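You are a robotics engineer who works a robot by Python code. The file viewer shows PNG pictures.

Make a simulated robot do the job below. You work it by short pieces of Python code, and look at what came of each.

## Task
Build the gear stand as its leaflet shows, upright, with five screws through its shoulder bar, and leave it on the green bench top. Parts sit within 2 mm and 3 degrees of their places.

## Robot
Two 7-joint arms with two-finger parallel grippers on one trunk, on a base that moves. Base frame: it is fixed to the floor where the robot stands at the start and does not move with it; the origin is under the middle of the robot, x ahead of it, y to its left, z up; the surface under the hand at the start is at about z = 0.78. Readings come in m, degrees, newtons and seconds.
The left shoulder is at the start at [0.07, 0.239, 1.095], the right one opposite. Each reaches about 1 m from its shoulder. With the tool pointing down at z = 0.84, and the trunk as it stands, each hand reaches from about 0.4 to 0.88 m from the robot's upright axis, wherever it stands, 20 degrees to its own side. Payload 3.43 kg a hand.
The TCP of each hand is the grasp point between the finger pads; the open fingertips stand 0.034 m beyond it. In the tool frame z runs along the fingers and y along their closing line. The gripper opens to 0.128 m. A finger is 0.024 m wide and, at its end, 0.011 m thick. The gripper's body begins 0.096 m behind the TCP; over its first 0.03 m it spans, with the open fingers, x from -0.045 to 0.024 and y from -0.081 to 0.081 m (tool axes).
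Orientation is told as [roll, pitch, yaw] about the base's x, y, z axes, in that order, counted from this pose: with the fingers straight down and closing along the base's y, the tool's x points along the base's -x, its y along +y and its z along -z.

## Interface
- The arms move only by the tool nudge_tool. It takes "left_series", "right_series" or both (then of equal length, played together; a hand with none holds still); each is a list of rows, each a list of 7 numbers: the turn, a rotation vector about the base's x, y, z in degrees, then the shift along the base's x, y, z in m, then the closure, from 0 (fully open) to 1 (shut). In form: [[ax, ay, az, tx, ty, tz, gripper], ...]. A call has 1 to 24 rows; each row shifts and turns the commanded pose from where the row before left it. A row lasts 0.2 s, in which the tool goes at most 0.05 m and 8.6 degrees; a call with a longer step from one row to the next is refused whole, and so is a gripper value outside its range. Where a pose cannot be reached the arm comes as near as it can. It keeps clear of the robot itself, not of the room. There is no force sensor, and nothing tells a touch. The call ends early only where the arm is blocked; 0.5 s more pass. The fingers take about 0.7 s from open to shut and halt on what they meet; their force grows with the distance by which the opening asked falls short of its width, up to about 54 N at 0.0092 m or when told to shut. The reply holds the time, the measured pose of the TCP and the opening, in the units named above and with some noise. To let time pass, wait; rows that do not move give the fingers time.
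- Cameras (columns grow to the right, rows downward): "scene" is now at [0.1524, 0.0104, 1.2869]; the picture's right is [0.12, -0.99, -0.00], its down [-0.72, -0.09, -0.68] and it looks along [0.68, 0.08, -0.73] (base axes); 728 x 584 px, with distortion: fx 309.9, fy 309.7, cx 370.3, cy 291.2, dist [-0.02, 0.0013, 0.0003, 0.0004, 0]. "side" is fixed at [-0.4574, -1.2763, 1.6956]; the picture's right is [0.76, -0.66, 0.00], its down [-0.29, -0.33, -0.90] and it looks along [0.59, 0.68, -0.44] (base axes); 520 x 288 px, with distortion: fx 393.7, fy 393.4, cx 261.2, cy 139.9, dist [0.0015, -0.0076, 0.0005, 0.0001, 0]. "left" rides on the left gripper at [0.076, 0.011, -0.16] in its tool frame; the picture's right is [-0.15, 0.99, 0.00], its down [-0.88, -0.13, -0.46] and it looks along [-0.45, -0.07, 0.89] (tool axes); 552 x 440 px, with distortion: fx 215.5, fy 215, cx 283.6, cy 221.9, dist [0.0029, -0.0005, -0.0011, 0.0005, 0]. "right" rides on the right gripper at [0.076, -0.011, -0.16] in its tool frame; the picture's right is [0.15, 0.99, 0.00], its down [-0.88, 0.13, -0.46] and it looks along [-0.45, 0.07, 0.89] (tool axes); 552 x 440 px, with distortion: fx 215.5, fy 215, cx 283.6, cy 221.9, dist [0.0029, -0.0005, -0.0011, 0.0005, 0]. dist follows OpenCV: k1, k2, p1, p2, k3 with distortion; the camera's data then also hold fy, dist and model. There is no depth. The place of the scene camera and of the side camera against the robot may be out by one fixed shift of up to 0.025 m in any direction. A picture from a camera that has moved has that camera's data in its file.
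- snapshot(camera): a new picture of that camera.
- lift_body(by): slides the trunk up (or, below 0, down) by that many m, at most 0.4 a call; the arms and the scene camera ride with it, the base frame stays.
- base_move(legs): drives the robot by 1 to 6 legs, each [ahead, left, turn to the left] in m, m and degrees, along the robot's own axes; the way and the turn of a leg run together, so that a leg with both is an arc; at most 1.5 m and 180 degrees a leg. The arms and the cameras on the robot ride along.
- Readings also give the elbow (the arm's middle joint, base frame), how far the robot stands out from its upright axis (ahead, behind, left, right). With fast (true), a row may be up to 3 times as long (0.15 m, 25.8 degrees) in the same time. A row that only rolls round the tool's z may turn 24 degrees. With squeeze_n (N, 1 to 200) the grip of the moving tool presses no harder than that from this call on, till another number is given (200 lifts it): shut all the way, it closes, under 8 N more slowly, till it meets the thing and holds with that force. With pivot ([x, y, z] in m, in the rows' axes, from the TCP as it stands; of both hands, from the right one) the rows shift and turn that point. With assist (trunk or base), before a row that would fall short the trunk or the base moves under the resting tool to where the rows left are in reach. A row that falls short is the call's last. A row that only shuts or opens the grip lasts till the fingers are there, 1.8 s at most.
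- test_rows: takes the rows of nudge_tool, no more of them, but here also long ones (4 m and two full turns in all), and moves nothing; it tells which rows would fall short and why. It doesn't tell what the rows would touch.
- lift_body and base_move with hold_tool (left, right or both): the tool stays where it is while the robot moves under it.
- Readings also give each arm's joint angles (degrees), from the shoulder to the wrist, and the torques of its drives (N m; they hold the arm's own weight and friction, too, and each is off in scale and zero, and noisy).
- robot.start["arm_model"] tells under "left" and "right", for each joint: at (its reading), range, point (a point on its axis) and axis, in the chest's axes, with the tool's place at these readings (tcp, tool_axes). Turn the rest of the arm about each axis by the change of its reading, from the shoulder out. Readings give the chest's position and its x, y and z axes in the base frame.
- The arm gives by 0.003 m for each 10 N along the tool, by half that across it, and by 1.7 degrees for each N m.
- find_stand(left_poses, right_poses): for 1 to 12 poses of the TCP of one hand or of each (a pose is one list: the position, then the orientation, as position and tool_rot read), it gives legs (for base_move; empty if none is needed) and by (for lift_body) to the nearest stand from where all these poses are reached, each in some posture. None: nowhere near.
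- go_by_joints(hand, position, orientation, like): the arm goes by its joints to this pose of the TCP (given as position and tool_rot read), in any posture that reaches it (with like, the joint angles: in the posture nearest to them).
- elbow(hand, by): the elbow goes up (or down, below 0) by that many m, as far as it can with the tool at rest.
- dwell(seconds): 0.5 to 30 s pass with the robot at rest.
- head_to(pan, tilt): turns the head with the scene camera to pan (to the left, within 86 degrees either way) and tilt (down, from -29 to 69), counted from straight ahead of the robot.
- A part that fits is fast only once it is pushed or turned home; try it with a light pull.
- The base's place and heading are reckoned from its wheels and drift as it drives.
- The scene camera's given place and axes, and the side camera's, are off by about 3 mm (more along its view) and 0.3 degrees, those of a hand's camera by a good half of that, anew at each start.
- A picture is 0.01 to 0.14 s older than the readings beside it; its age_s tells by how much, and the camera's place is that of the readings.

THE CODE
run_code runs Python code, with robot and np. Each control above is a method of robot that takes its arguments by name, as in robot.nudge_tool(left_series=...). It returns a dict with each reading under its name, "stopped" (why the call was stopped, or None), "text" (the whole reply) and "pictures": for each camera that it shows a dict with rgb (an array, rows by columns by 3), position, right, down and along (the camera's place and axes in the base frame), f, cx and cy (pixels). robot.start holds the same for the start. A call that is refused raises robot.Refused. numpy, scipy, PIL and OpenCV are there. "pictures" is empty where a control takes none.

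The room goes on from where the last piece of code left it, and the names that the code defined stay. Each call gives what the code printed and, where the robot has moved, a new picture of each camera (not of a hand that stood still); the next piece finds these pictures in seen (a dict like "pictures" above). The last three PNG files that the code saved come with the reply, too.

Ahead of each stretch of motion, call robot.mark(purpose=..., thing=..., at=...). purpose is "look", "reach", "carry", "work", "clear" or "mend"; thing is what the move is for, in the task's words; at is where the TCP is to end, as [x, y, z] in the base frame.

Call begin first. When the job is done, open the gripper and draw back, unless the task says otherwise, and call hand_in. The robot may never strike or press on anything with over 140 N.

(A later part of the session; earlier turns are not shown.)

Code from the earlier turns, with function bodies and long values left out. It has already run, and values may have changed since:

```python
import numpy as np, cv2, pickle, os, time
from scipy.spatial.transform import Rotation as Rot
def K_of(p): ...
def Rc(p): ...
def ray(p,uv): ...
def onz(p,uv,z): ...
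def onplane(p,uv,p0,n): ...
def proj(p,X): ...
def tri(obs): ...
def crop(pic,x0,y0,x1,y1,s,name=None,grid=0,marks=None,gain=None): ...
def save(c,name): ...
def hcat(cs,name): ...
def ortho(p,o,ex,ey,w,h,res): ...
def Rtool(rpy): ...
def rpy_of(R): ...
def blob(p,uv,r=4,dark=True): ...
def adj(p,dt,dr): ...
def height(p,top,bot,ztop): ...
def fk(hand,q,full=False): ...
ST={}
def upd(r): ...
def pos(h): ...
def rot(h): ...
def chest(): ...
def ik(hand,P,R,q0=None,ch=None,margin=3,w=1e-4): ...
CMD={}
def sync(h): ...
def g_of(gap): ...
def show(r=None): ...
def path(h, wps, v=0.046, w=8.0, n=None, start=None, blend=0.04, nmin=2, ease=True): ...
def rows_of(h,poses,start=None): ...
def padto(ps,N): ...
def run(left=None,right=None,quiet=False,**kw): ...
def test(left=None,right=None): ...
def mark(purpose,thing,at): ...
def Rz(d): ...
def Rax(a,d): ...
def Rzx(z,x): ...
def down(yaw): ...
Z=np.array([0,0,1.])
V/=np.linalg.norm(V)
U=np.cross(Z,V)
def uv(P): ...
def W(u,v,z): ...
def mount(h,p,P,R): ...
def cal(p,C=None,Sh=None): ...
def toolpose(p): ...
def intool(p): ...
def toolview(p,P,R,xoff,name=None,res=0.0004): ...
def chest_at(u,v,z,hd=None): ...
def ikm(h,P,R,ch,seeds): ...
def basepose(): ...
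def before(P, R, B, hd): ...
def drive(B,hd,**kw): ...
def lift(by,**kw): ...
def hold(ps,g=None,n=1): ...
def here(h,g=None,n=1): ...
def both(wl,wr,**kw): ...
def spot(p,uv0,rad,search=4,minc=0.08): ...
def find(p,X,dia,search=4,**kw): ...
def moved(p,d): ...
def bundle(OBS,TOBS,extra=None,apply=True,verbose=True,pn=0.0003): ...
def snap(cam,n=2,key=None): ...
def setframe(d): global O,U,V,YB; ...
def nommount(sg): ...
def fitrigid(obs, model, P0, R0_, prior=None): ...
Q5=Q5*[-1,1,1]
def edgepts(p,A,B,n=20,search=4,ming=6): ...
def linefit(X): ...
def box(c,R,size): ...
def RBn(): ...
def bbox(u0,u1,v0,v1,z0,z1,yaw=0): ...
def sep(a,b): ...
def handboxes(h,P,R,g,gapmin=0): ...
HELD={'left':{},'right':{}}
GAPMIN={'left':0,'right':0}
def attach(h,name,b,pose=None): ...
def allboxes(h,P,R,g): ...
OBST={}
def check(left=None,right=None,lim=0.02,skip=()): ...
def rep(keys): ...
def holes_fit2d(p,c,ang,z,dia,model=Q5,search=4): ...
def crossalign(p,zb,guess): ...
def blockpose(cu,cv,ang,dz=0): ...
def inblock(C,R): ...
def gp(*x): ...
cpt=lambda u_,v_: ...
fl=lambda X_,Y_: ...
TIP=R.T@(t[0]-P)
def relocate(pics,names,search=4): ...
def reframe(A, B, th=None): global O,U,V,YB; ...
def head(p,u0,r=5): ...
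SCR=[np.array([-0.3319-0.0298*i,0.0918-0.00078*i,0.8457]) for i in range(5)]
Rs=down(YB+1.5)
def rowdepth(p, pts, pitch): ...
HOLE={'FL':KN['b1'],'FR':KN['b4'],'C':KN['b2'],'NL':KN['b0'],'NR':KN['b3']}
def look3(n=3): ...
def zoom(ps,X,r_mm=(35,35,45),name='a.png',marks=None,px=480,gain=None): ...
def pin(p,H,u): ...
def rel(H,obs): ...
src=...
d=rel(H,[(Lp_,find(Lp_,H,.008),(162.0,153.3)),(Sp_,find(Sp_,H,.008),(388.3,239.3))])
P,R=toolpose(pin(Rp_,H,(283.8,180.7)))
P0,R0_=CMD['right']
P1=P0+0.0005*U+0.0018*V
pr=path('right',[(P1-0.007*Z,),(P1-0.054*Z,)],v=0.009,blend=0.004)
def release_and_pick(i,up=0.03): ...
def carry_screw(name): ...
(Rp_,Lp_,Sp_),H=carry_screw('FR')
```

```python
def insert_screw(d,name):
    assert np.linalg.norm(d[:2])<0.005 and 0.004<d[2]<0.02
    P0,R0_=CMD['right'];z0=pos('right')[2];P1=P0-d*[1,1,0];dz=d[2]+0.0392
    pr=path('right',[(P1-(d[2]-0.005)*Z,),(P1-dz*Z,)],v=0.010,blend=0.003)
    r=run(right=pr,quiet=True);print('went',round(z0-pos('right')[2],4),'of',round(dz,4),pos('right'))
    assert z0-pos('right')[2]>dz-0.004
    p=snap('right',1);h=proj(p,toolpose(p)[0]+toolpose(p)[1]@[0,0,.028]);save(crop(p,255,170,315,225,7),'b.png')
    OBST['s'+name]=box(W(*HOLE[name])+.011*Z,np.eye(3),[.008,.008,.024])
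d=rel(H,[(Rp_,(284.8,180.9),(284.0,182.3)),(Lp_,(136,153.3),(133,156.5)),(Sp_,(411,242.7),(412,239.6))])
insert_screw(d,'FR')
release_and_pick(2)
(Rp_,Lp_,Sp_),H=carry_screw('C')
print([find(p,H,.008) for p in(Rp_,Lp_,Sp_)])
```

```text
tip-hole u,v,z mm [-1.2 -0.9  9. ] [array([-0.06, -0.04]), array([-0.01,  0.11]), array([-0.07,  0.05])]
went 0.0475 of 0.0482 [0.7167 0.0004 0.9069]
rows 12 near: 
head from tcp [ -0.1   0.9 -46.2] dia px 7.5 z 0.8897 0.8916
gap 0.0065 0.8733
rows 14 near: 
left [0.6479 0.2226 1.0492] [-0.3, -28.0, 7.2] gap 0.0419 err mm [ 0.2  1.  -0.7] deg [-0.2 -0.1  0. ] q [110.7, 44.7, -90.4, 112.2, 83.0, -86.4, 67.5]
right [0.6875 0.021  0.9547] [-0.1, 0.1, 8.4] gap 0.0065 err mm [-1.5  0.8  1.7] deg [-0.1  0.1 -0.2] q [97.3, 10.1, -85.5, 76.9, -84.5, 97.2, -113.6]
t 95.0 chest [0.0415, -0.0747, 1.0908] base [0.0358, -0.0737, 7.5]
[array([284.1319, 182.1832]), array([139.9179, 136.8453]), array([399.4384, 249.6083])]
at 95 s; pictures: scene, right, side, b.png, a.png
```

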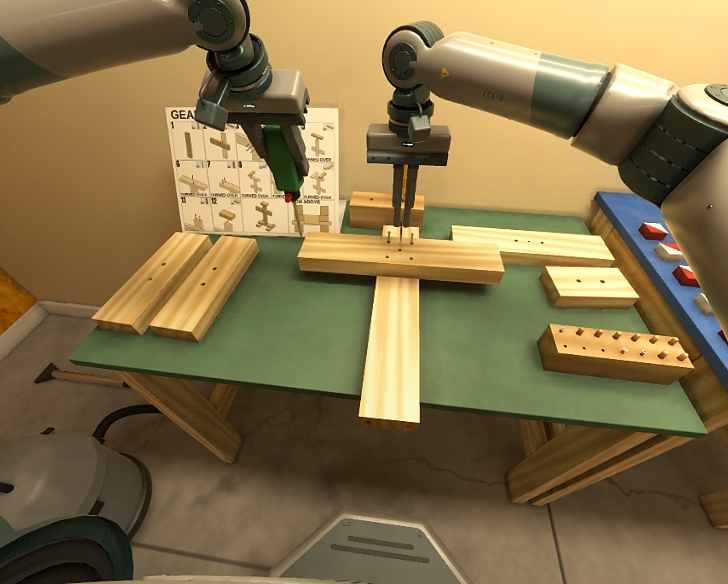

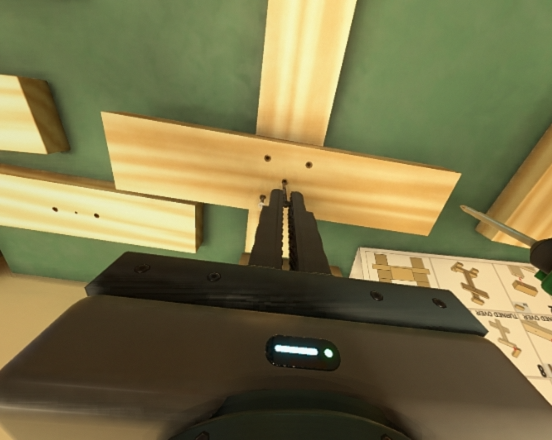

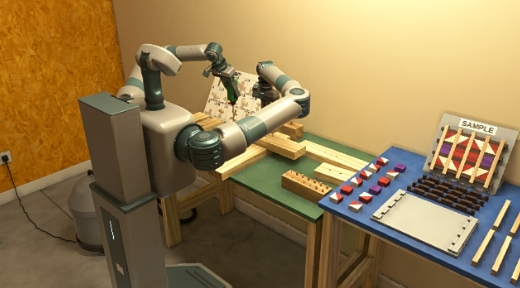

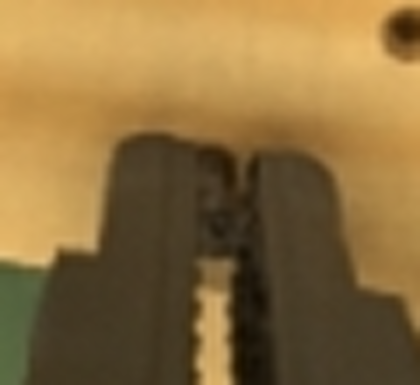

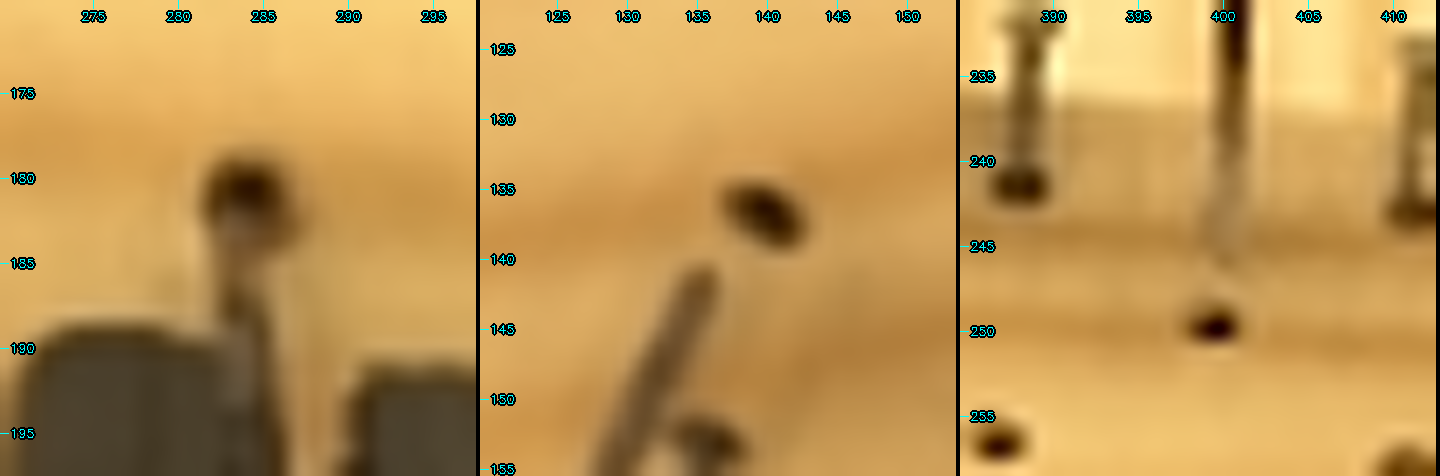

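```python
d=rel(H,[(Rp_,(284.3,181.4),(283.4,181.8)),(Lp_,(139.9,136.85),(135.8,140.2)),(Sp_,(399.4,249.8),(400.1,246.3))])
insert_screw(d,'C')
release_and_pick(3)
(Rp_,Lp_,Sp_),H=carry_screw('NL')
print([find(p,H,.008) for p in(Rp_,Lp_,Sp_)])
```

```text
tip-hole u,v,z mm [-1.1 -2.3 11.2] [array([0.3, 0.3]), array([-0.19, -0.1 ]), array([0.12, 0.07])]
went 0.0408 of 0.0504 [0.6893 0.0208 0.9139]
Traceback (most recent call last):
  File "code62", line 3, in <module>
    insert_screw(d,'C')
    ~~~~~~~~~~~~^^^^^^^
  File "code61", line 7, in insert_screw
    assert z0-pos('right')[2]>dz-0.004
           ^^^^^^^^^^^^^^^^^^^^^^^^^^^
AssertionError
at 97 s; pictures: scene, right, side
```

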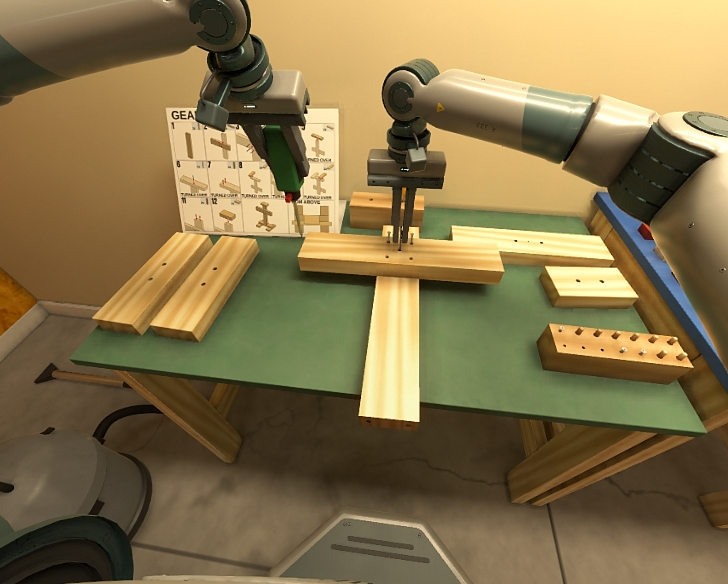

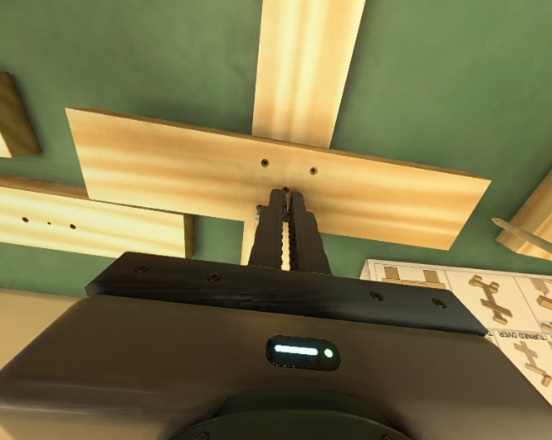

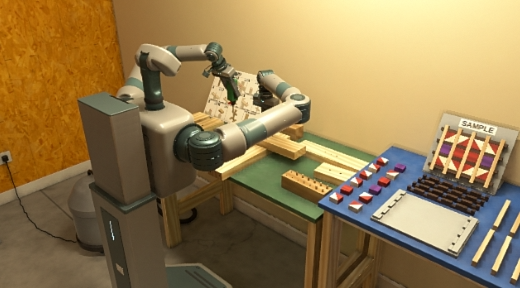

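```python
show();print(ST['right_joint torques'])
Rp_,Lp_,Sp_=look3(3)
zoom([Rp_,Lp_,Sp_],H+0.02*Z,(30,45,50),gain=.7)
```

```text
left [0.6453 0.2229 1.05  ] [-0.3, -28.2, 7.1] gap 0.0419 err mm [-2.4  1.3  0.1] deg [-0.1 -0.3 -0.1] q [110.6, 44.7, -90.5, 112.0, 83.0, -86.4, 67.4]
right [0.6893 0.0208 0.9139] [0.0, -0.2, 8.4] gap 0.0068 err mm [-1.8 -0.8 11.3] deg [ 0.  -0.2 -0.2] q [94.1, 10.3, -87.0, 77.5, -87.2, 94.3, -113.7]
t 96.9 chest [0.041, -0.074, 1.0907] base [0.0358, -0.0737, 7.5]
[19.69, -2.31, 2.26, 0.33, 0.13, 0.28, 0.17]
at 97 s; pictures: a.png
```

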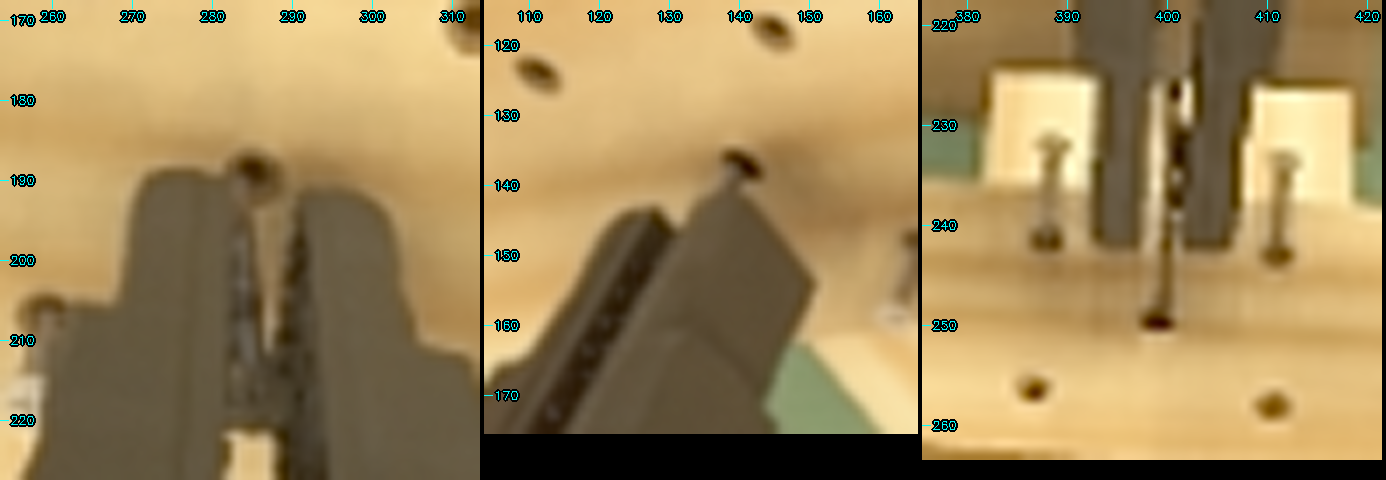

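```python
P0,R0_=CMD['right']
mark('mend','screw',P0)
pr=path('right',[(P0+0.012*Z,),(P0+0.014*Z+0.0015*U,)],v=0.008,blend=0.002)
r=run(right=pr)
Rp_,Lp_,Sp_=look3(3)
zoom([Rp_,Lp_,Sp_],H+0.008*Z,(18,26,30),gain=.8)
print([find(p,H,.008) for p in(Rp_,Lp_,Sp_)],holes_fit2d(Rp_,W(*HOLE['C']),.7,.852,.008,model=Q5[[0,3]]))
```

```text
left [0.6458 0.2231 1.0502] [-0.4, -28.0, 7.2] gap 0.0419 err mm [-1.9  1.5  0.3] deg [-0.3 -0.1 -0. ] q [110.8, 44.7, -90.4, 112.2, 83.1, -86.5, 67.5]
right [0.6896 0.0234 0.9171] [-0.1, 0.1, 8.4] gap 0.0063 err mm [-1.4  0.3  0.5] deg [-0.1  0.1 -0.2] q [94.6, 10.1, -86.8, 77.5, -86.7, 94.8, -113.4]
t 97.9 chest [0.0428, -0.0735, 1.0903] base [0.0358, -0.0737, 7.5]
[array([282.071 , 189.3462]), array([139.722 , 137.6132]), array([399.0595, 249.3199])] (array([-0.0449,  0.2903,  0.852 ]), np.float64(0.23512674700369404), 2, np.float64(0.9988198533540648))
at 98 s; pictures: scene, right, side, a.png
```

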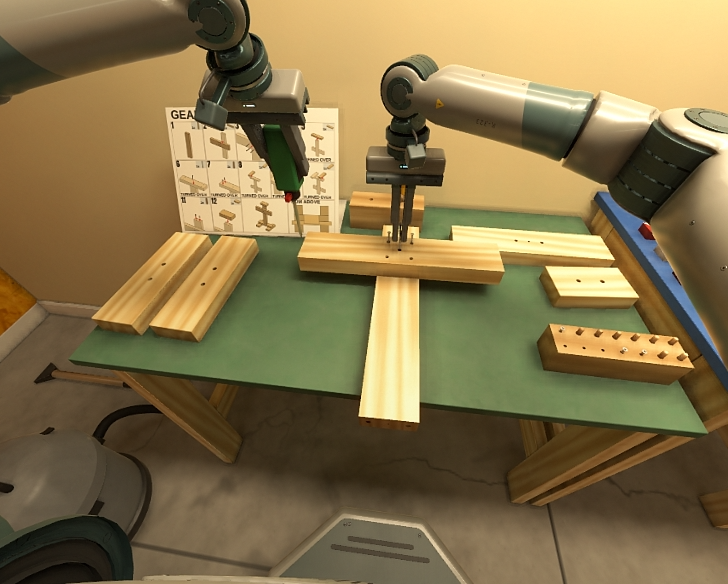

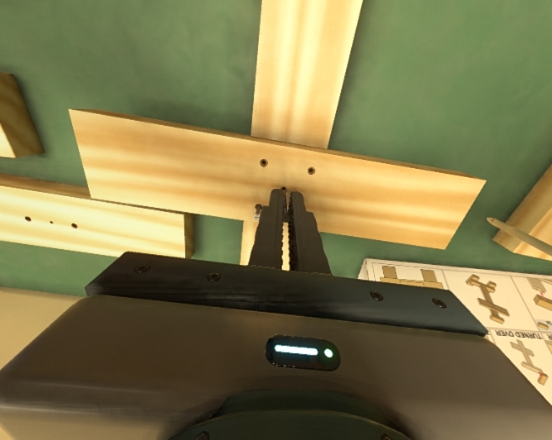

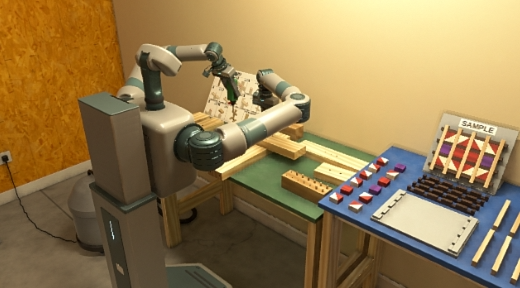

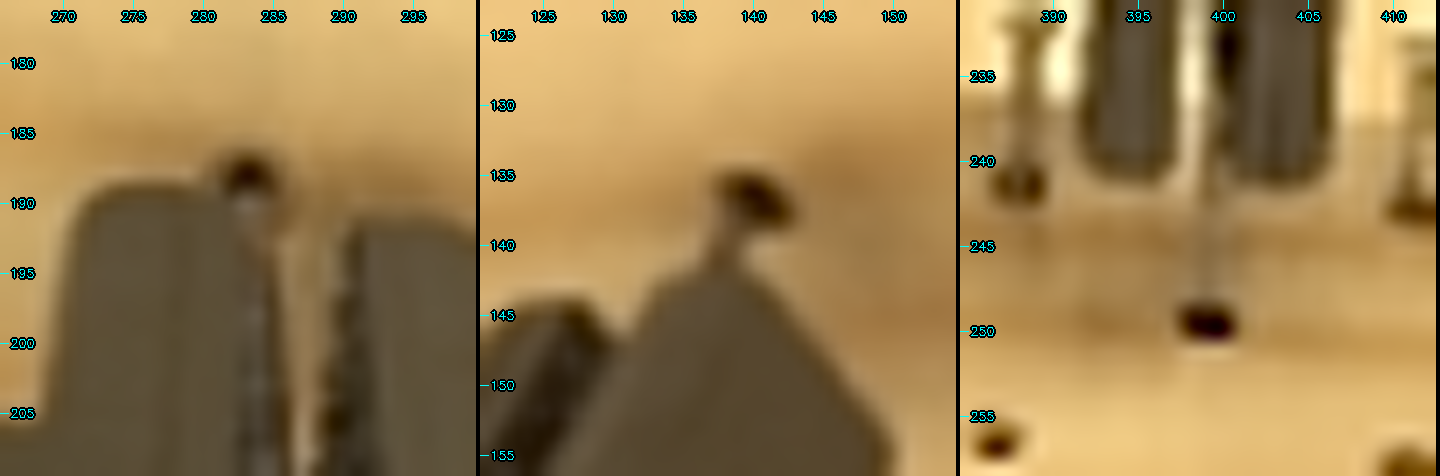

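```python
d=rel(H,[(Rp_,(283.0,188.8),(283.3,189.0)),(Lp_,(139.9,136.85),(138.9,137.5)),(Sp_,(399.1,249.5),(399.1,248.7))])
P0,R0_=CMD['right'];z0=pos('right')[2]
pr=path('right',[(P0-0.002*Z-d*[1,1,0],),(P0-0.010*Z-d*[1,1,0],)],v=0.004,blend=0.001)
r=run(right=pr,quiet=True);print(z0-pos('right')[2],ST['right_joint torques'])
if z0-pos('right')[2]>0.008:
    r=run(right=path('right',[(CMD['right'][0]-0.014*Z,)],v=0.008),quiet=True);print(z0-pos('right')[2],ST['right_joint torques'])
Rp_,Lp_,Sp_=look3(2)
zoom([Rp_,Lp_,Sp_],H+0.02*Z,(30,45,50),gain=.7)
```

```text
tip-hole u,v,z mm [ 0.1 -0.9  3. ] [array([-0.05, -0.07]), array([ 0.05, -0.01]), array([-0.  , -0.04])]
0.008199999999999985 [30.71, -2.29, 8.34, -0.2, -0.11, 0.05, 0.01]
0.017900000000000027 [23.89, -2.64, 5.67, -0.8, -0.23, -0.27, 0.11]
at 100 s; pictures: scene, right, side, a.png
```

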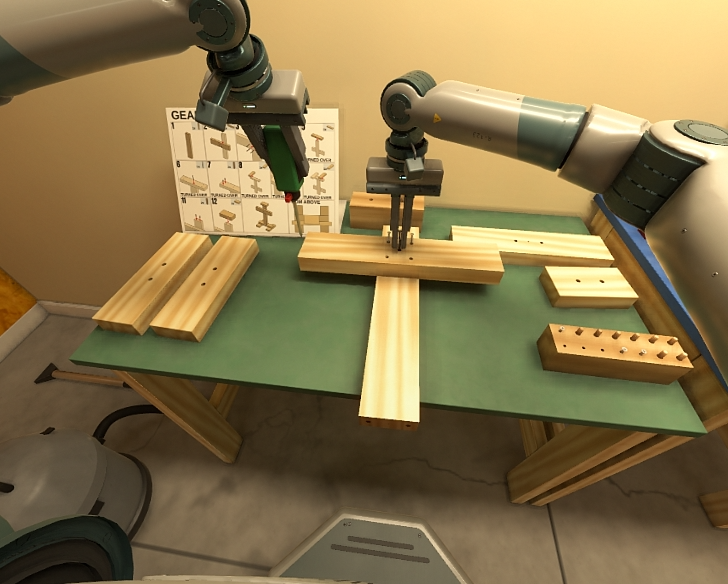

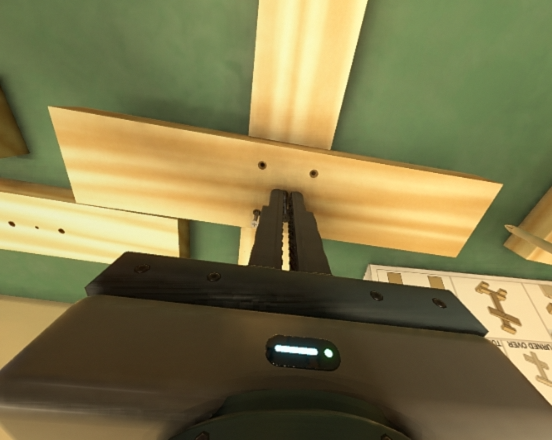

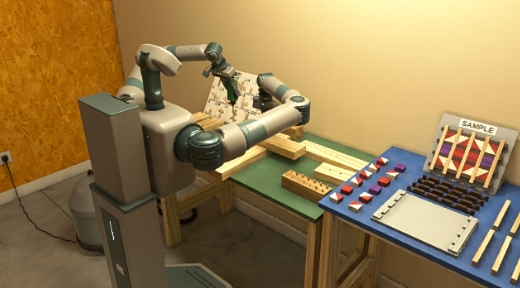

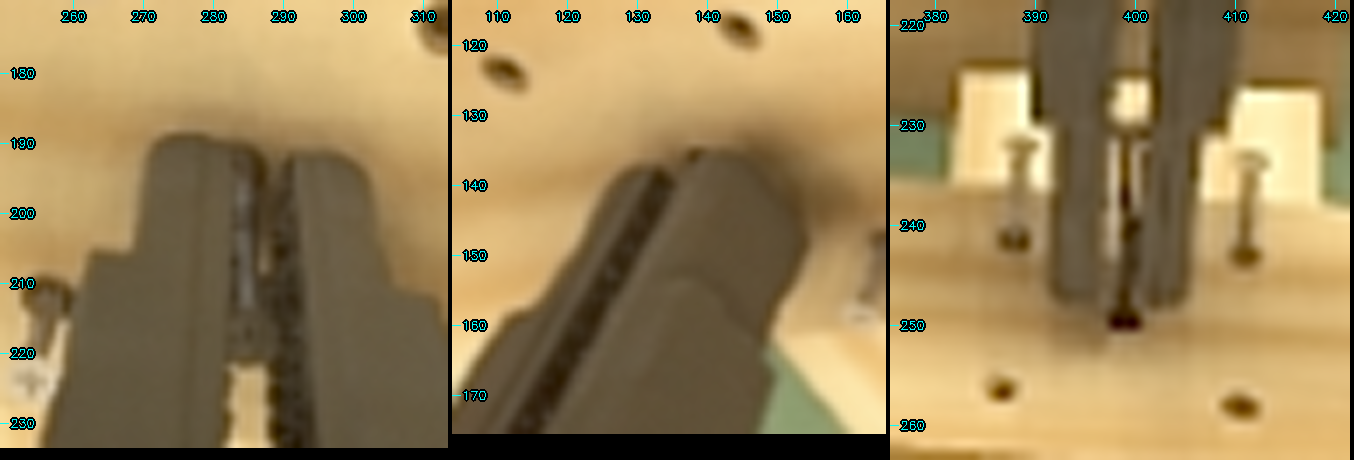

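```python
P0,R0_=CMD['right']
r=run(right=[(P0+0.004*Z,R0_,1),(P0+0.004*Z,R0_,g_of(0.018))],quiet=True)
Rp_,Lp_,Sp_=look3(2)
zoom([Rp_,Lp_,Sp_],H+0.02*Z,(30,45,50),gain=.7)
```

```text
at 102 s; pictures: scene, right, side, a.png
```

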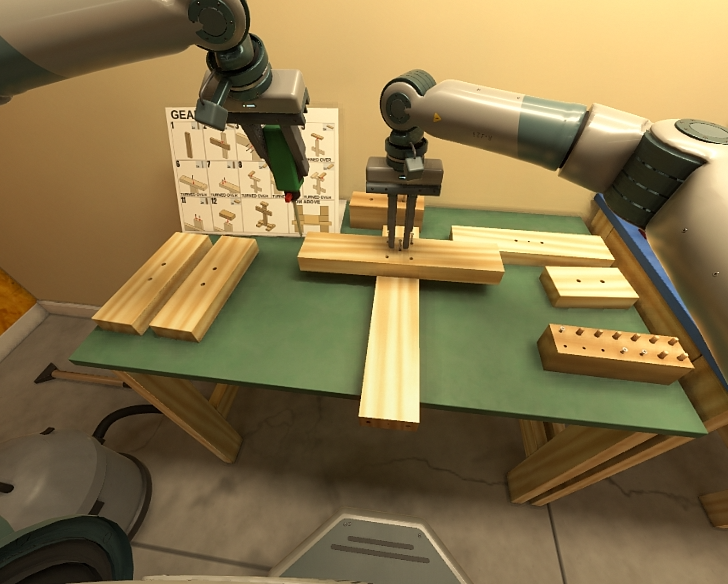

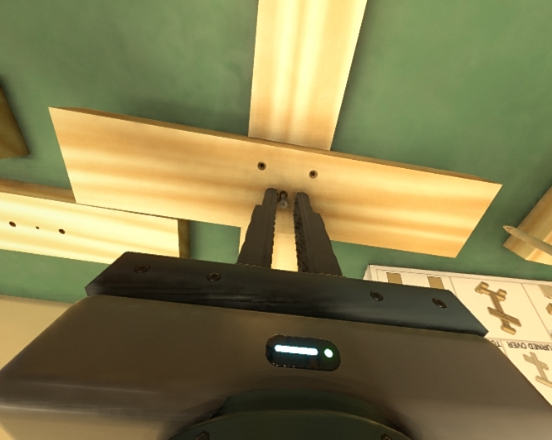

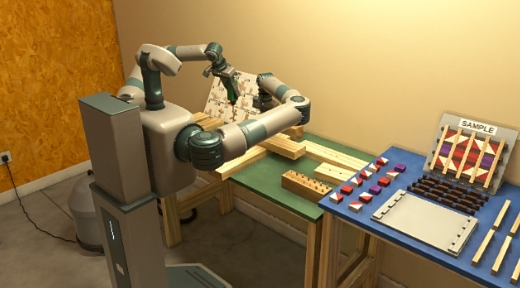

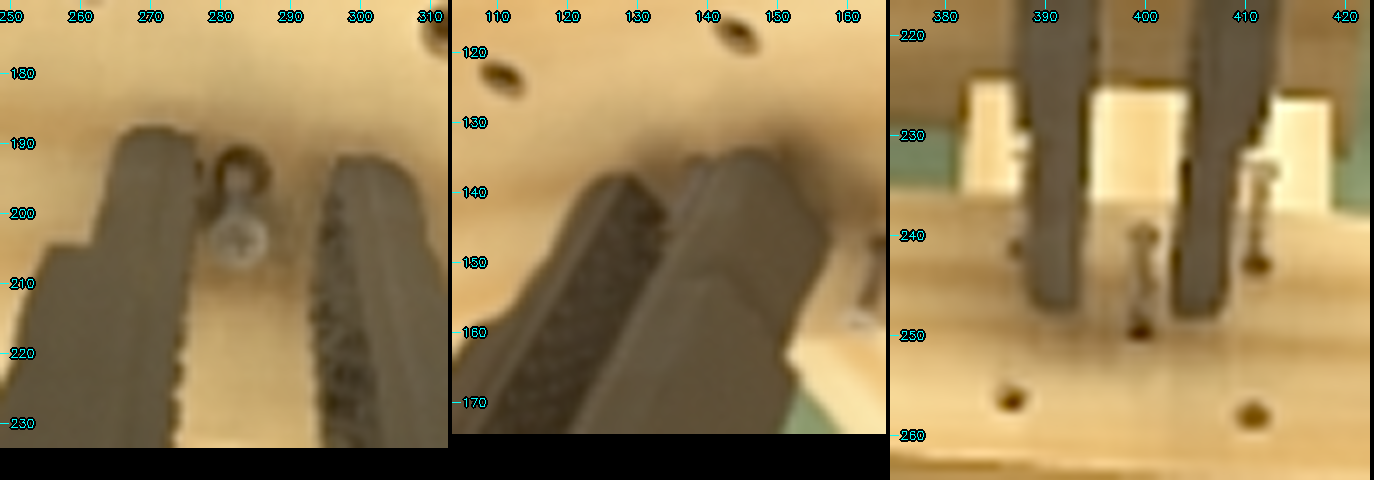

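```python
OBST['sC']=box(W(*HOLE['C'])+.011*Z,np.eye(3),[.008,.008,.024])
def release_and_pick(i,up=0.03,opened=False):
    P0,R0_=CMD['right'];HELD['right']={};GAPMIN['right']=0;g=g_of(0.018)
    mark('clear','screw',P0+up*Z)
    if not opened: run(right=here('right',g),quiet=True)
    Pq=W(*SCR[i])+0.044*Z+0.003*V
    mark('reach','screw',Pq-0.017*Z)
    pr=path('right',[(P0+up*Z,),(Pq+0.025*Z+0.02*U+0.01*V,Rs),(Pq,)],blend=0.015)
    res=check(right=pr,frm=2,lim=0.008)
    r=run(right=pr,quiet=True)
    p=snap('right',2);P,R=toolpose(p)
    h,d=head(p,proj(p,W(*SCR[i])+0.002*V),6);Hh=onz(p,h,0.8435);e=Hh-P;print('head from tcp',(np.array([e@U,e@V,e[2]])*1e3).round(1),'dia px',round(d,1),'z',P[2].round(4),pos('right')[2])
    assert 6.5<d<9 and np.linalg.norm(e[:2])<0.005
    P0,R0_=CMD['right'];zt_=0.8725-(P[2]+pos('right')[2]-0.0015)/2
    pr=path('right',[(P0+e*[1,1,0]+zt_*Z,)],v=0.008)
    r=run(right=hold(pr,1.0),squeeze_n=20,quiet=True);print('gap',ST['right_finger_gap'],pos('right')[2])
    assert 0.0055<ST['right_finger_gap']<0.008
def carry_screw(name):
    GAPMIN['right']=0.007;P0,R0_=CMD['right']
    attach('right','screw',box(P0-0.059*Z,np.eye(3),[.004,.004,.062]))
    H=W(*HOLE[name])+0.001*V;Pt=H+0.0013*V+0.001*U;Pt[2]=0.9485
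    pr=path('right',[(P0+0.075*Z,),(Pt+0.032*Z-0.06*U-0.03*V,),(Pt+0.029*Z,),(Pt,)],v=0.042,blend=0.01)
    res=check(right=pr,frm=4,lim=0.008)
    mark('carry','screw',Pt-0.03*Z)
    r=run(right=pr)
    ps=look3(3);zoom(ps,H+0.008*Z,(18,26,30));print([find(p,H,.008) for p in ps]);return ps,H
release_and_pick(3,up=0.035,opened=True)
(Rp_,Lp_,Sp_),H=carry_screw('NL')
```

```text
rows 13 near: 
head from tcp [  0.    0.9 -46.8] dia px 7.6 z 0.8903 0.8912
gap 0.0062 0.8734
rows 15 near: r.screw/shoulder 7@14
left [0.6466 0.2215 1.0503] [-0.3, -27.9, 7.2] gap 0.0419 err mm [-1.1 -0.1  0.4] deg [-0.2 -0.   0. ] q [111.0, 44.6, -90.3, 112.0, 83.3, -86.6, 67.4]
right [0.6606 0.0438 0.9501] [-0.1, 0.0, 8.5] gap 0.0062 err mm [-1.4  1.1  1.6] deg [-0.1 -0.  -0.1] q [98.3, 8.5, -87.0, 79.8, -82.8, 95.5, -109.3]
t 111.7 chest [0.0417, -0.0736, 1.0879] base [0.0358, -0.0737, 7.5]
[array([284.4087, 181.7373]), array([144.3981, 117.9572]), array([387.016 , 254.5821])]
at 112 s; pictures: scene, right, side, a.png
```

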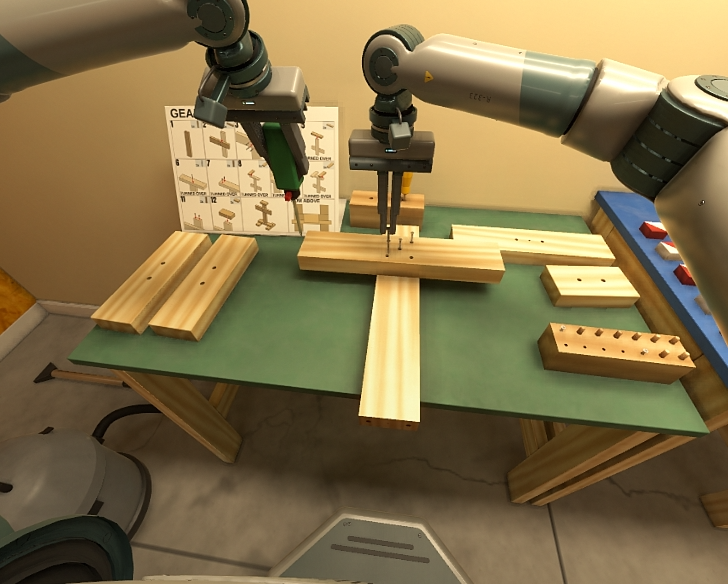

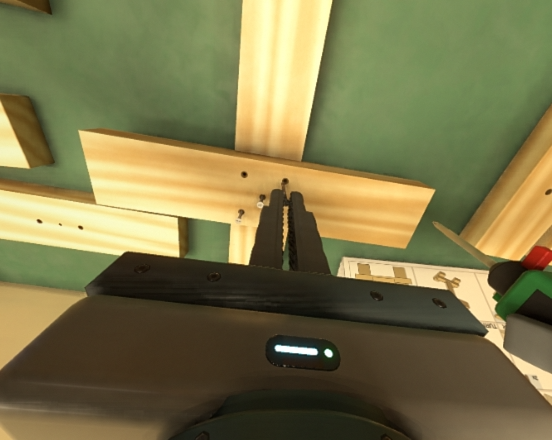

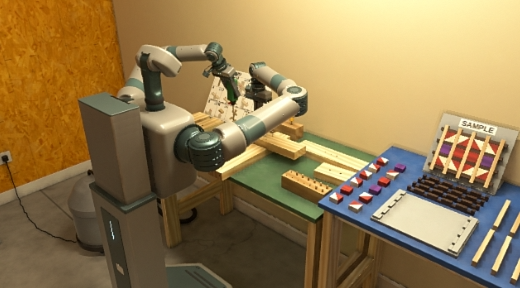

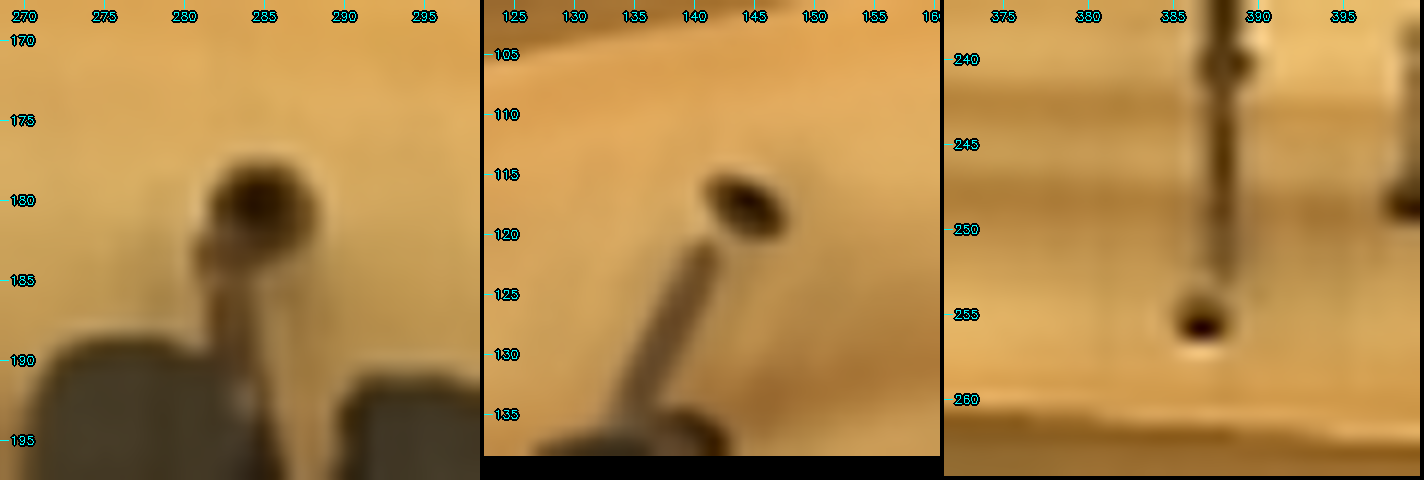

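```python
def aim(d,H,hgt=0.0025,p=None,level=True):
    # d: tip minus hole. Turns the hand about the head so that the screw hangs plumb, and shifts the tip over the hole.
    P0,R0_=CMD['right'];P,R=toolpose(p);tip=H+d;hd=P+R@[0,0,.028]
    ax=(tip-hd)/np.linalg.norm(tip-hd);w=np.cross(ax,-Z)*(1 if level else 0);print('lean deg',np.degrees(w).round(1),'tip in tool',R.T@(tip-P))
    T=Rot.from_rotvec(w).as_matrix();P1=P0+(H+hgt*Z-tip)+((tip-P)-T@(tip-P))
    return path('right',[(P1,T@R0_)],n=3)
d=rel(H,[(Rp_,(284.8,180.7),(282.1,181.3)),(Lp_,(144.3,117.8),(141.3,120.2)),(Sp_,(386.6,255.3),(387.9,253.7))])
r=run(right=aim(d,H,p=pin(Rp_,H,(284.8,180.7))))
Rp_,Lp_,Sp_=look3(3);zoom([Rp_,Lp_,Sp_],H+0.004*Z,(18,26,30));print([find(p,H,.008) for p in(Rp_,Lp_,Sp_)])
```

```text
tip-hole u,v,z mm [-2.9  0.1  4.6] [array([0.28, 0.15]), array([-0.03, -0.19]), array([ 0.2 , -0.04])]
lean deg [ 3.5 -0.8  0. ] tip in tool [ 0.0014 -0.0037  0.0924]
left [0.6466 0.2215 1.0503] [-0.3, -27.9, 7.2] gap 0.0419 err mm [-1.1 -0.1  0.4] deg [-0.2 -0.   0. ] q [111.0, 44.6, -90.3, 112.0, 83.3, -86.6, 67.4]
right [0.6602 0.0409 0.9492] [3.1, -1.2, 8.4] gap 0.0062 err mm [-0.1  1.   2.8] deg [-0.3  0.1 -0.1] q [97.6, 10.8, -86.0, 83.2, -83.7, 92.8, -108.1]
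t 112.6 chest [0.0417, -0.0737, 1.0879] base [0.0358, -0.0737, 7.5]
[array([282.3308, 181.6363]), array([144.4103, 118.4899]), array([386.4055, 254.1605])]
at 113 s; pictures: scene, right, side, a.png
```

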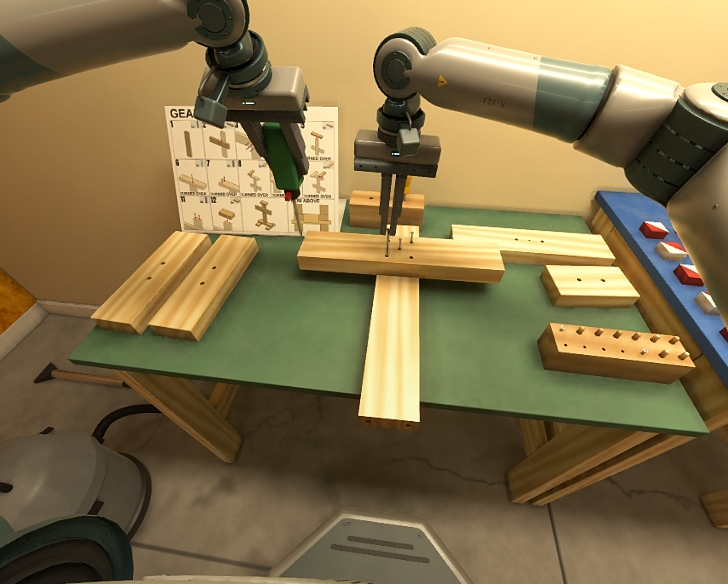

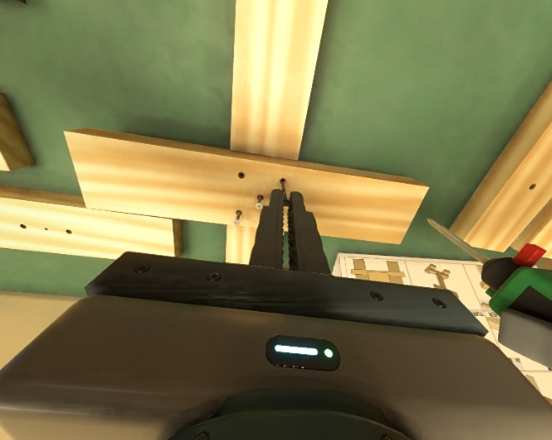

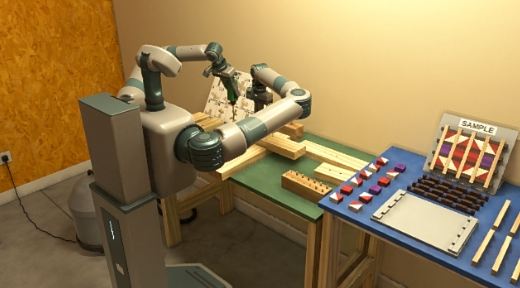

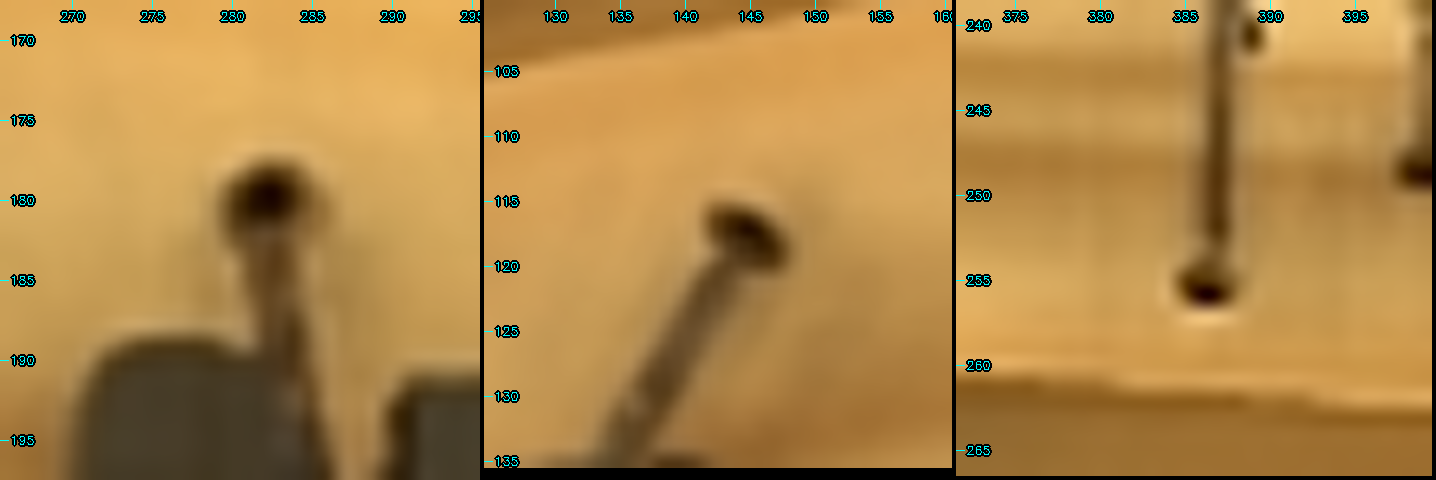

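```python
def plunge(d,name,depth=0.02):
    assert np.linalg.norm(d[:2])<0.0018
    P0,R0_=CMD['right'];z0=pos('right')[2];P1=P0-d*[1,1,0]
    pr=[(P1-0.0005*Z,R0_,1)]+path('right',[(P1-(d[2]+0.006)*Z,)],v=0.004,start=(P1-0.0005*Z,R0_,1))
    r=run(right=pr,quiet=True);w=z0-pos('right')[2];print('went',round(w,4),'of',round(d[2]+.006,4),ST['right_joint torques'])
    assert w>d[2]+0.0035
    r=run(right=path('right',[(P1-(d[2]+depth)*Z,)],v=0.008),quiet=True);w=z0-pos('right')[2];print('went',round(w,4),'of',round(d[2]+depth,4),ST['right_joint torques'])
    p=snap('right',2);save(crop(p,255,170,315,225,7,gain=.7),'b.png')
    h=p['rgb'][196:228,283:288].mean((1,2));print(h.round())
    assert w>d[2]+depth-0.0035
    OBST['s'+name]=box(W(*HOLE[name])+.011*Z,np.eye(3),[.008,.008,.024])
d=rel(H,[(Rp_,(282.5,180.3),(282.1,181.3)),(Lp_,(144.6,117.8),(143,118.8)),(Sp_,(386.2,255.4),(386.7,254.3))])
plunge(d,'NL')
release_and_pick(4,up=0.02)
(Rp_,Lp_,Sp_),H=carry_screw('NR')
```

```text
tip-hole u,v,z mm [-0.8 -0.2  3.3] [array([-0.14, -0.37]), array([0.22, 0.26]), array([-0.06, -0.04])]
went 0.0103 of 0.0093 [29.99, -1.52, 8.75, -0.53, 0.01, -0.01, 0.11]
went 0.0245 of 0.0233 [29.44, -1.81, 8.78, -0.07, -0.06, -0.08, -0.01]
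[ 60.  57.  56.  53.  41.  31.  35.  36.  25.  31.  80. 118. 115. 110. 118. 132. 134. 111. 107. 115. 127. 111. 102. 107. 111. 118. 119. 123. 131. 137. 141.
 147.]
rows 13 near: 
head from tcp [  0.2   0.4 -45.1] dia px 7.5 z 0.8886 0.889
gap 0.0067 0.8755
rows 15 near: r.screw/shoulder 7@14
left [0.6472 0.224  1.0491] [-0.3, -27.9, 7.1] gap 0.0419 err mm [-0.5  2.4 -0.8] deg [-0.2 -0.  -0.1] q [110.4, 44.8, -90.6, 112.4, 82.7, -86.2, 67.7]
right [ 0.6679 -0.0068  0.9513] [0.0, -0.1, 8.7] gap 0.0067 err mm [-0.9  0.   2.8] deg [ 0.  -0.1  0.1] q [98.0, 14.8, -87.3, 85.2, -83.0, 95.2, -110.5]
t 125.6 chest [0.0425, -0.0745, 1.0948] base [0.0358, -0.0737, 7.5]
[array([283.9898, 180.8715]), array([110.6659, 124.4822]), array([410.557, 258.486])]
at 126 s; pictures: scene, right, side, b.png, a.png
```

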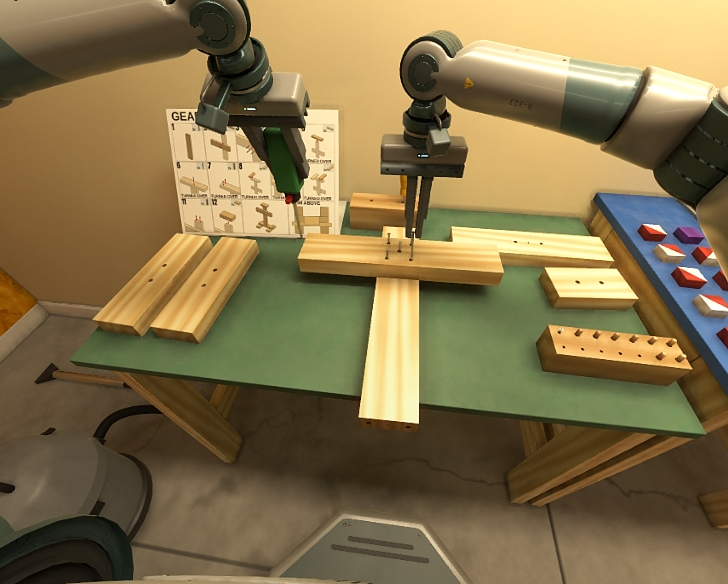

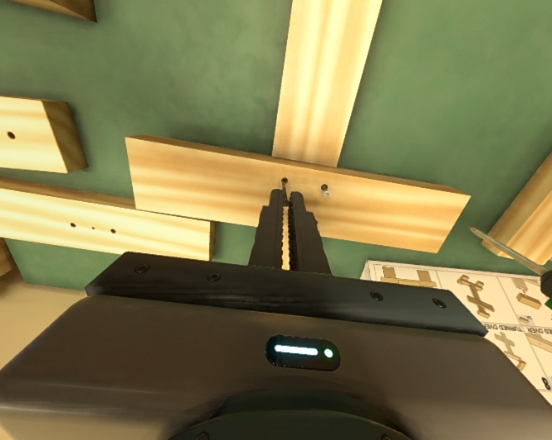

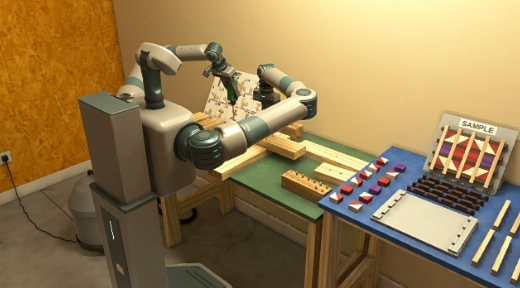

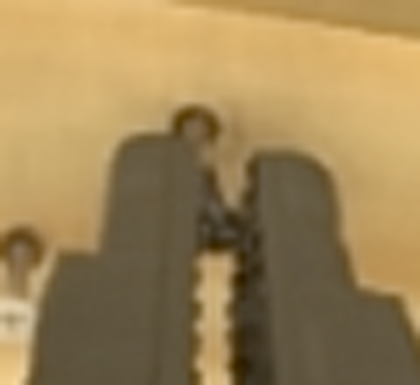

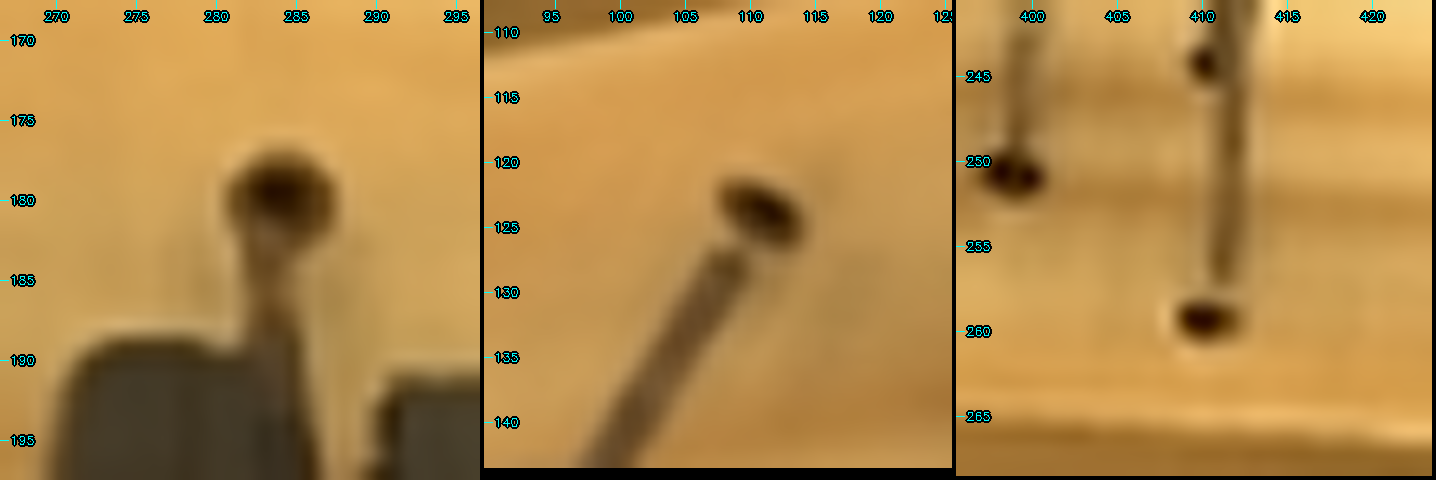

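```python
d=rel(H,[(Rp_,(284.0,180.1),(283.1,181.3)),(Lp_,(110.7,124.0),(108.8,126.3)),(Sp_,(410.3,259.3),(411.1,257.6))])
plunge(d,'NR')
```

```text
tip-hole u,v,z mm [-1.2  0.4  4.6] [array([-0.1, -0. ]), array([ 0. , -0.1]), array([-0.03, -0.06])]
went 0.0119 of 0.0106 [29.75, -1.28, 8.15, -0.36, -0.23, 0.27, 0.24]
went 0.0248 of 0.0246 [28.91, -2.47, 9.1, -0.05, -0.11, -0.16, 0.12]
[ 59.  60.  60.  58.  43.  36.  39.  47.  49.  47.  76. 120. 116. 115. 120. 135. 140. 126. 119. 132. 142. 137. 123. 124. 128. 127. 124. 119. 123. 130. 132.
 133.]
at 128 s; pictures: scene, right, side, b.png
```

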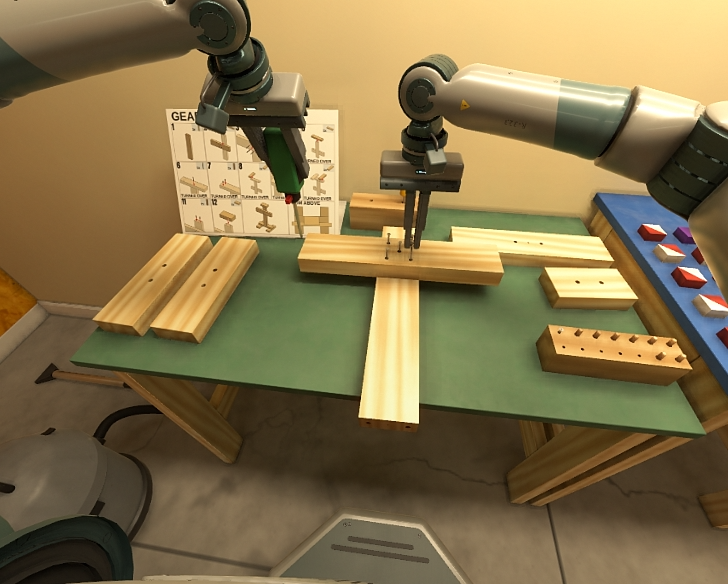

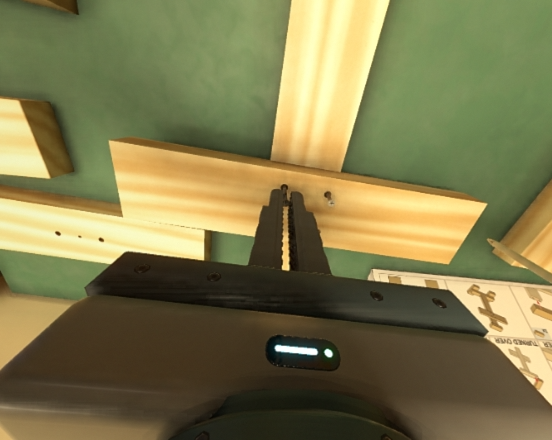

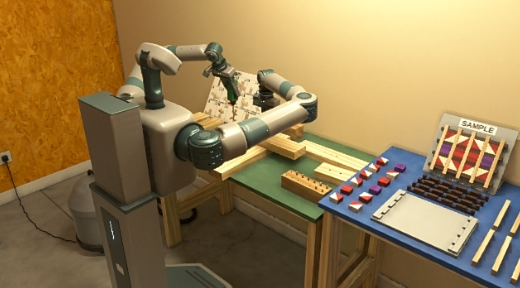

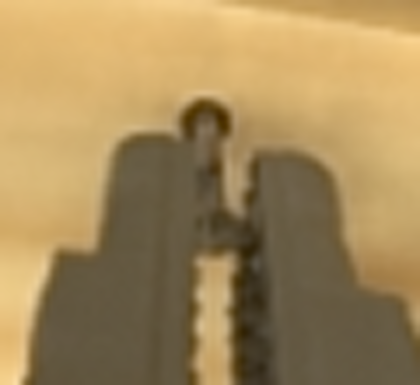

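```python
HELD['right']={};GAPMIN['right']=0
P0,R0_=CMD['right']
mark('clear','screw',P0+0.02*Z)
r=run(right=here('right',g_of(0.018)),quiet=True)
tzr=U*np.sin(np.radians(52))-Z*np.cos(np.radians(52));Rh=Rz(0.6)@Rzx(tzr,U)
Ph=W(-0.215,0.2925,0.838)-0.034*tzr
def drv_at(tip,R): return tip-R@TIP
Rv=CMD['left'][1]
Hc=W(*HOLE['C'])+0.001*V
Pl=drv_at(Hc+0.033*Z,Rv)
wr=[(P0+0.02*Z,),(Ph-0.05*tzr+0.04*Z,Rh,g_of(0.112)),(Ph,None,g_of(0.104))]
pr=path('right',wr,blend=0.015)
pl=here('left',n=5)+path('left',[(Pl+0.02*Z+0.03*U,),(Pl+0.015*Z,),(Pl,)],n=len(pr)-4,blend=0.01)
res=check(left=pl,right=pr,frm=1);test(left=pl,right=pr)
```

```text
rows 18 near: r.fin+1/shoulder 6@16, r.tip+1/shoulder 6@16, r.tip-1/shoulder 9@16, r.fin-1/shoulder 9@16, l.bit/sC 10@17, r.tip+1/base 15@16, l.bit/sFL 19@17
every row is in reach
at 129 s; pictures: scene, right, side
```

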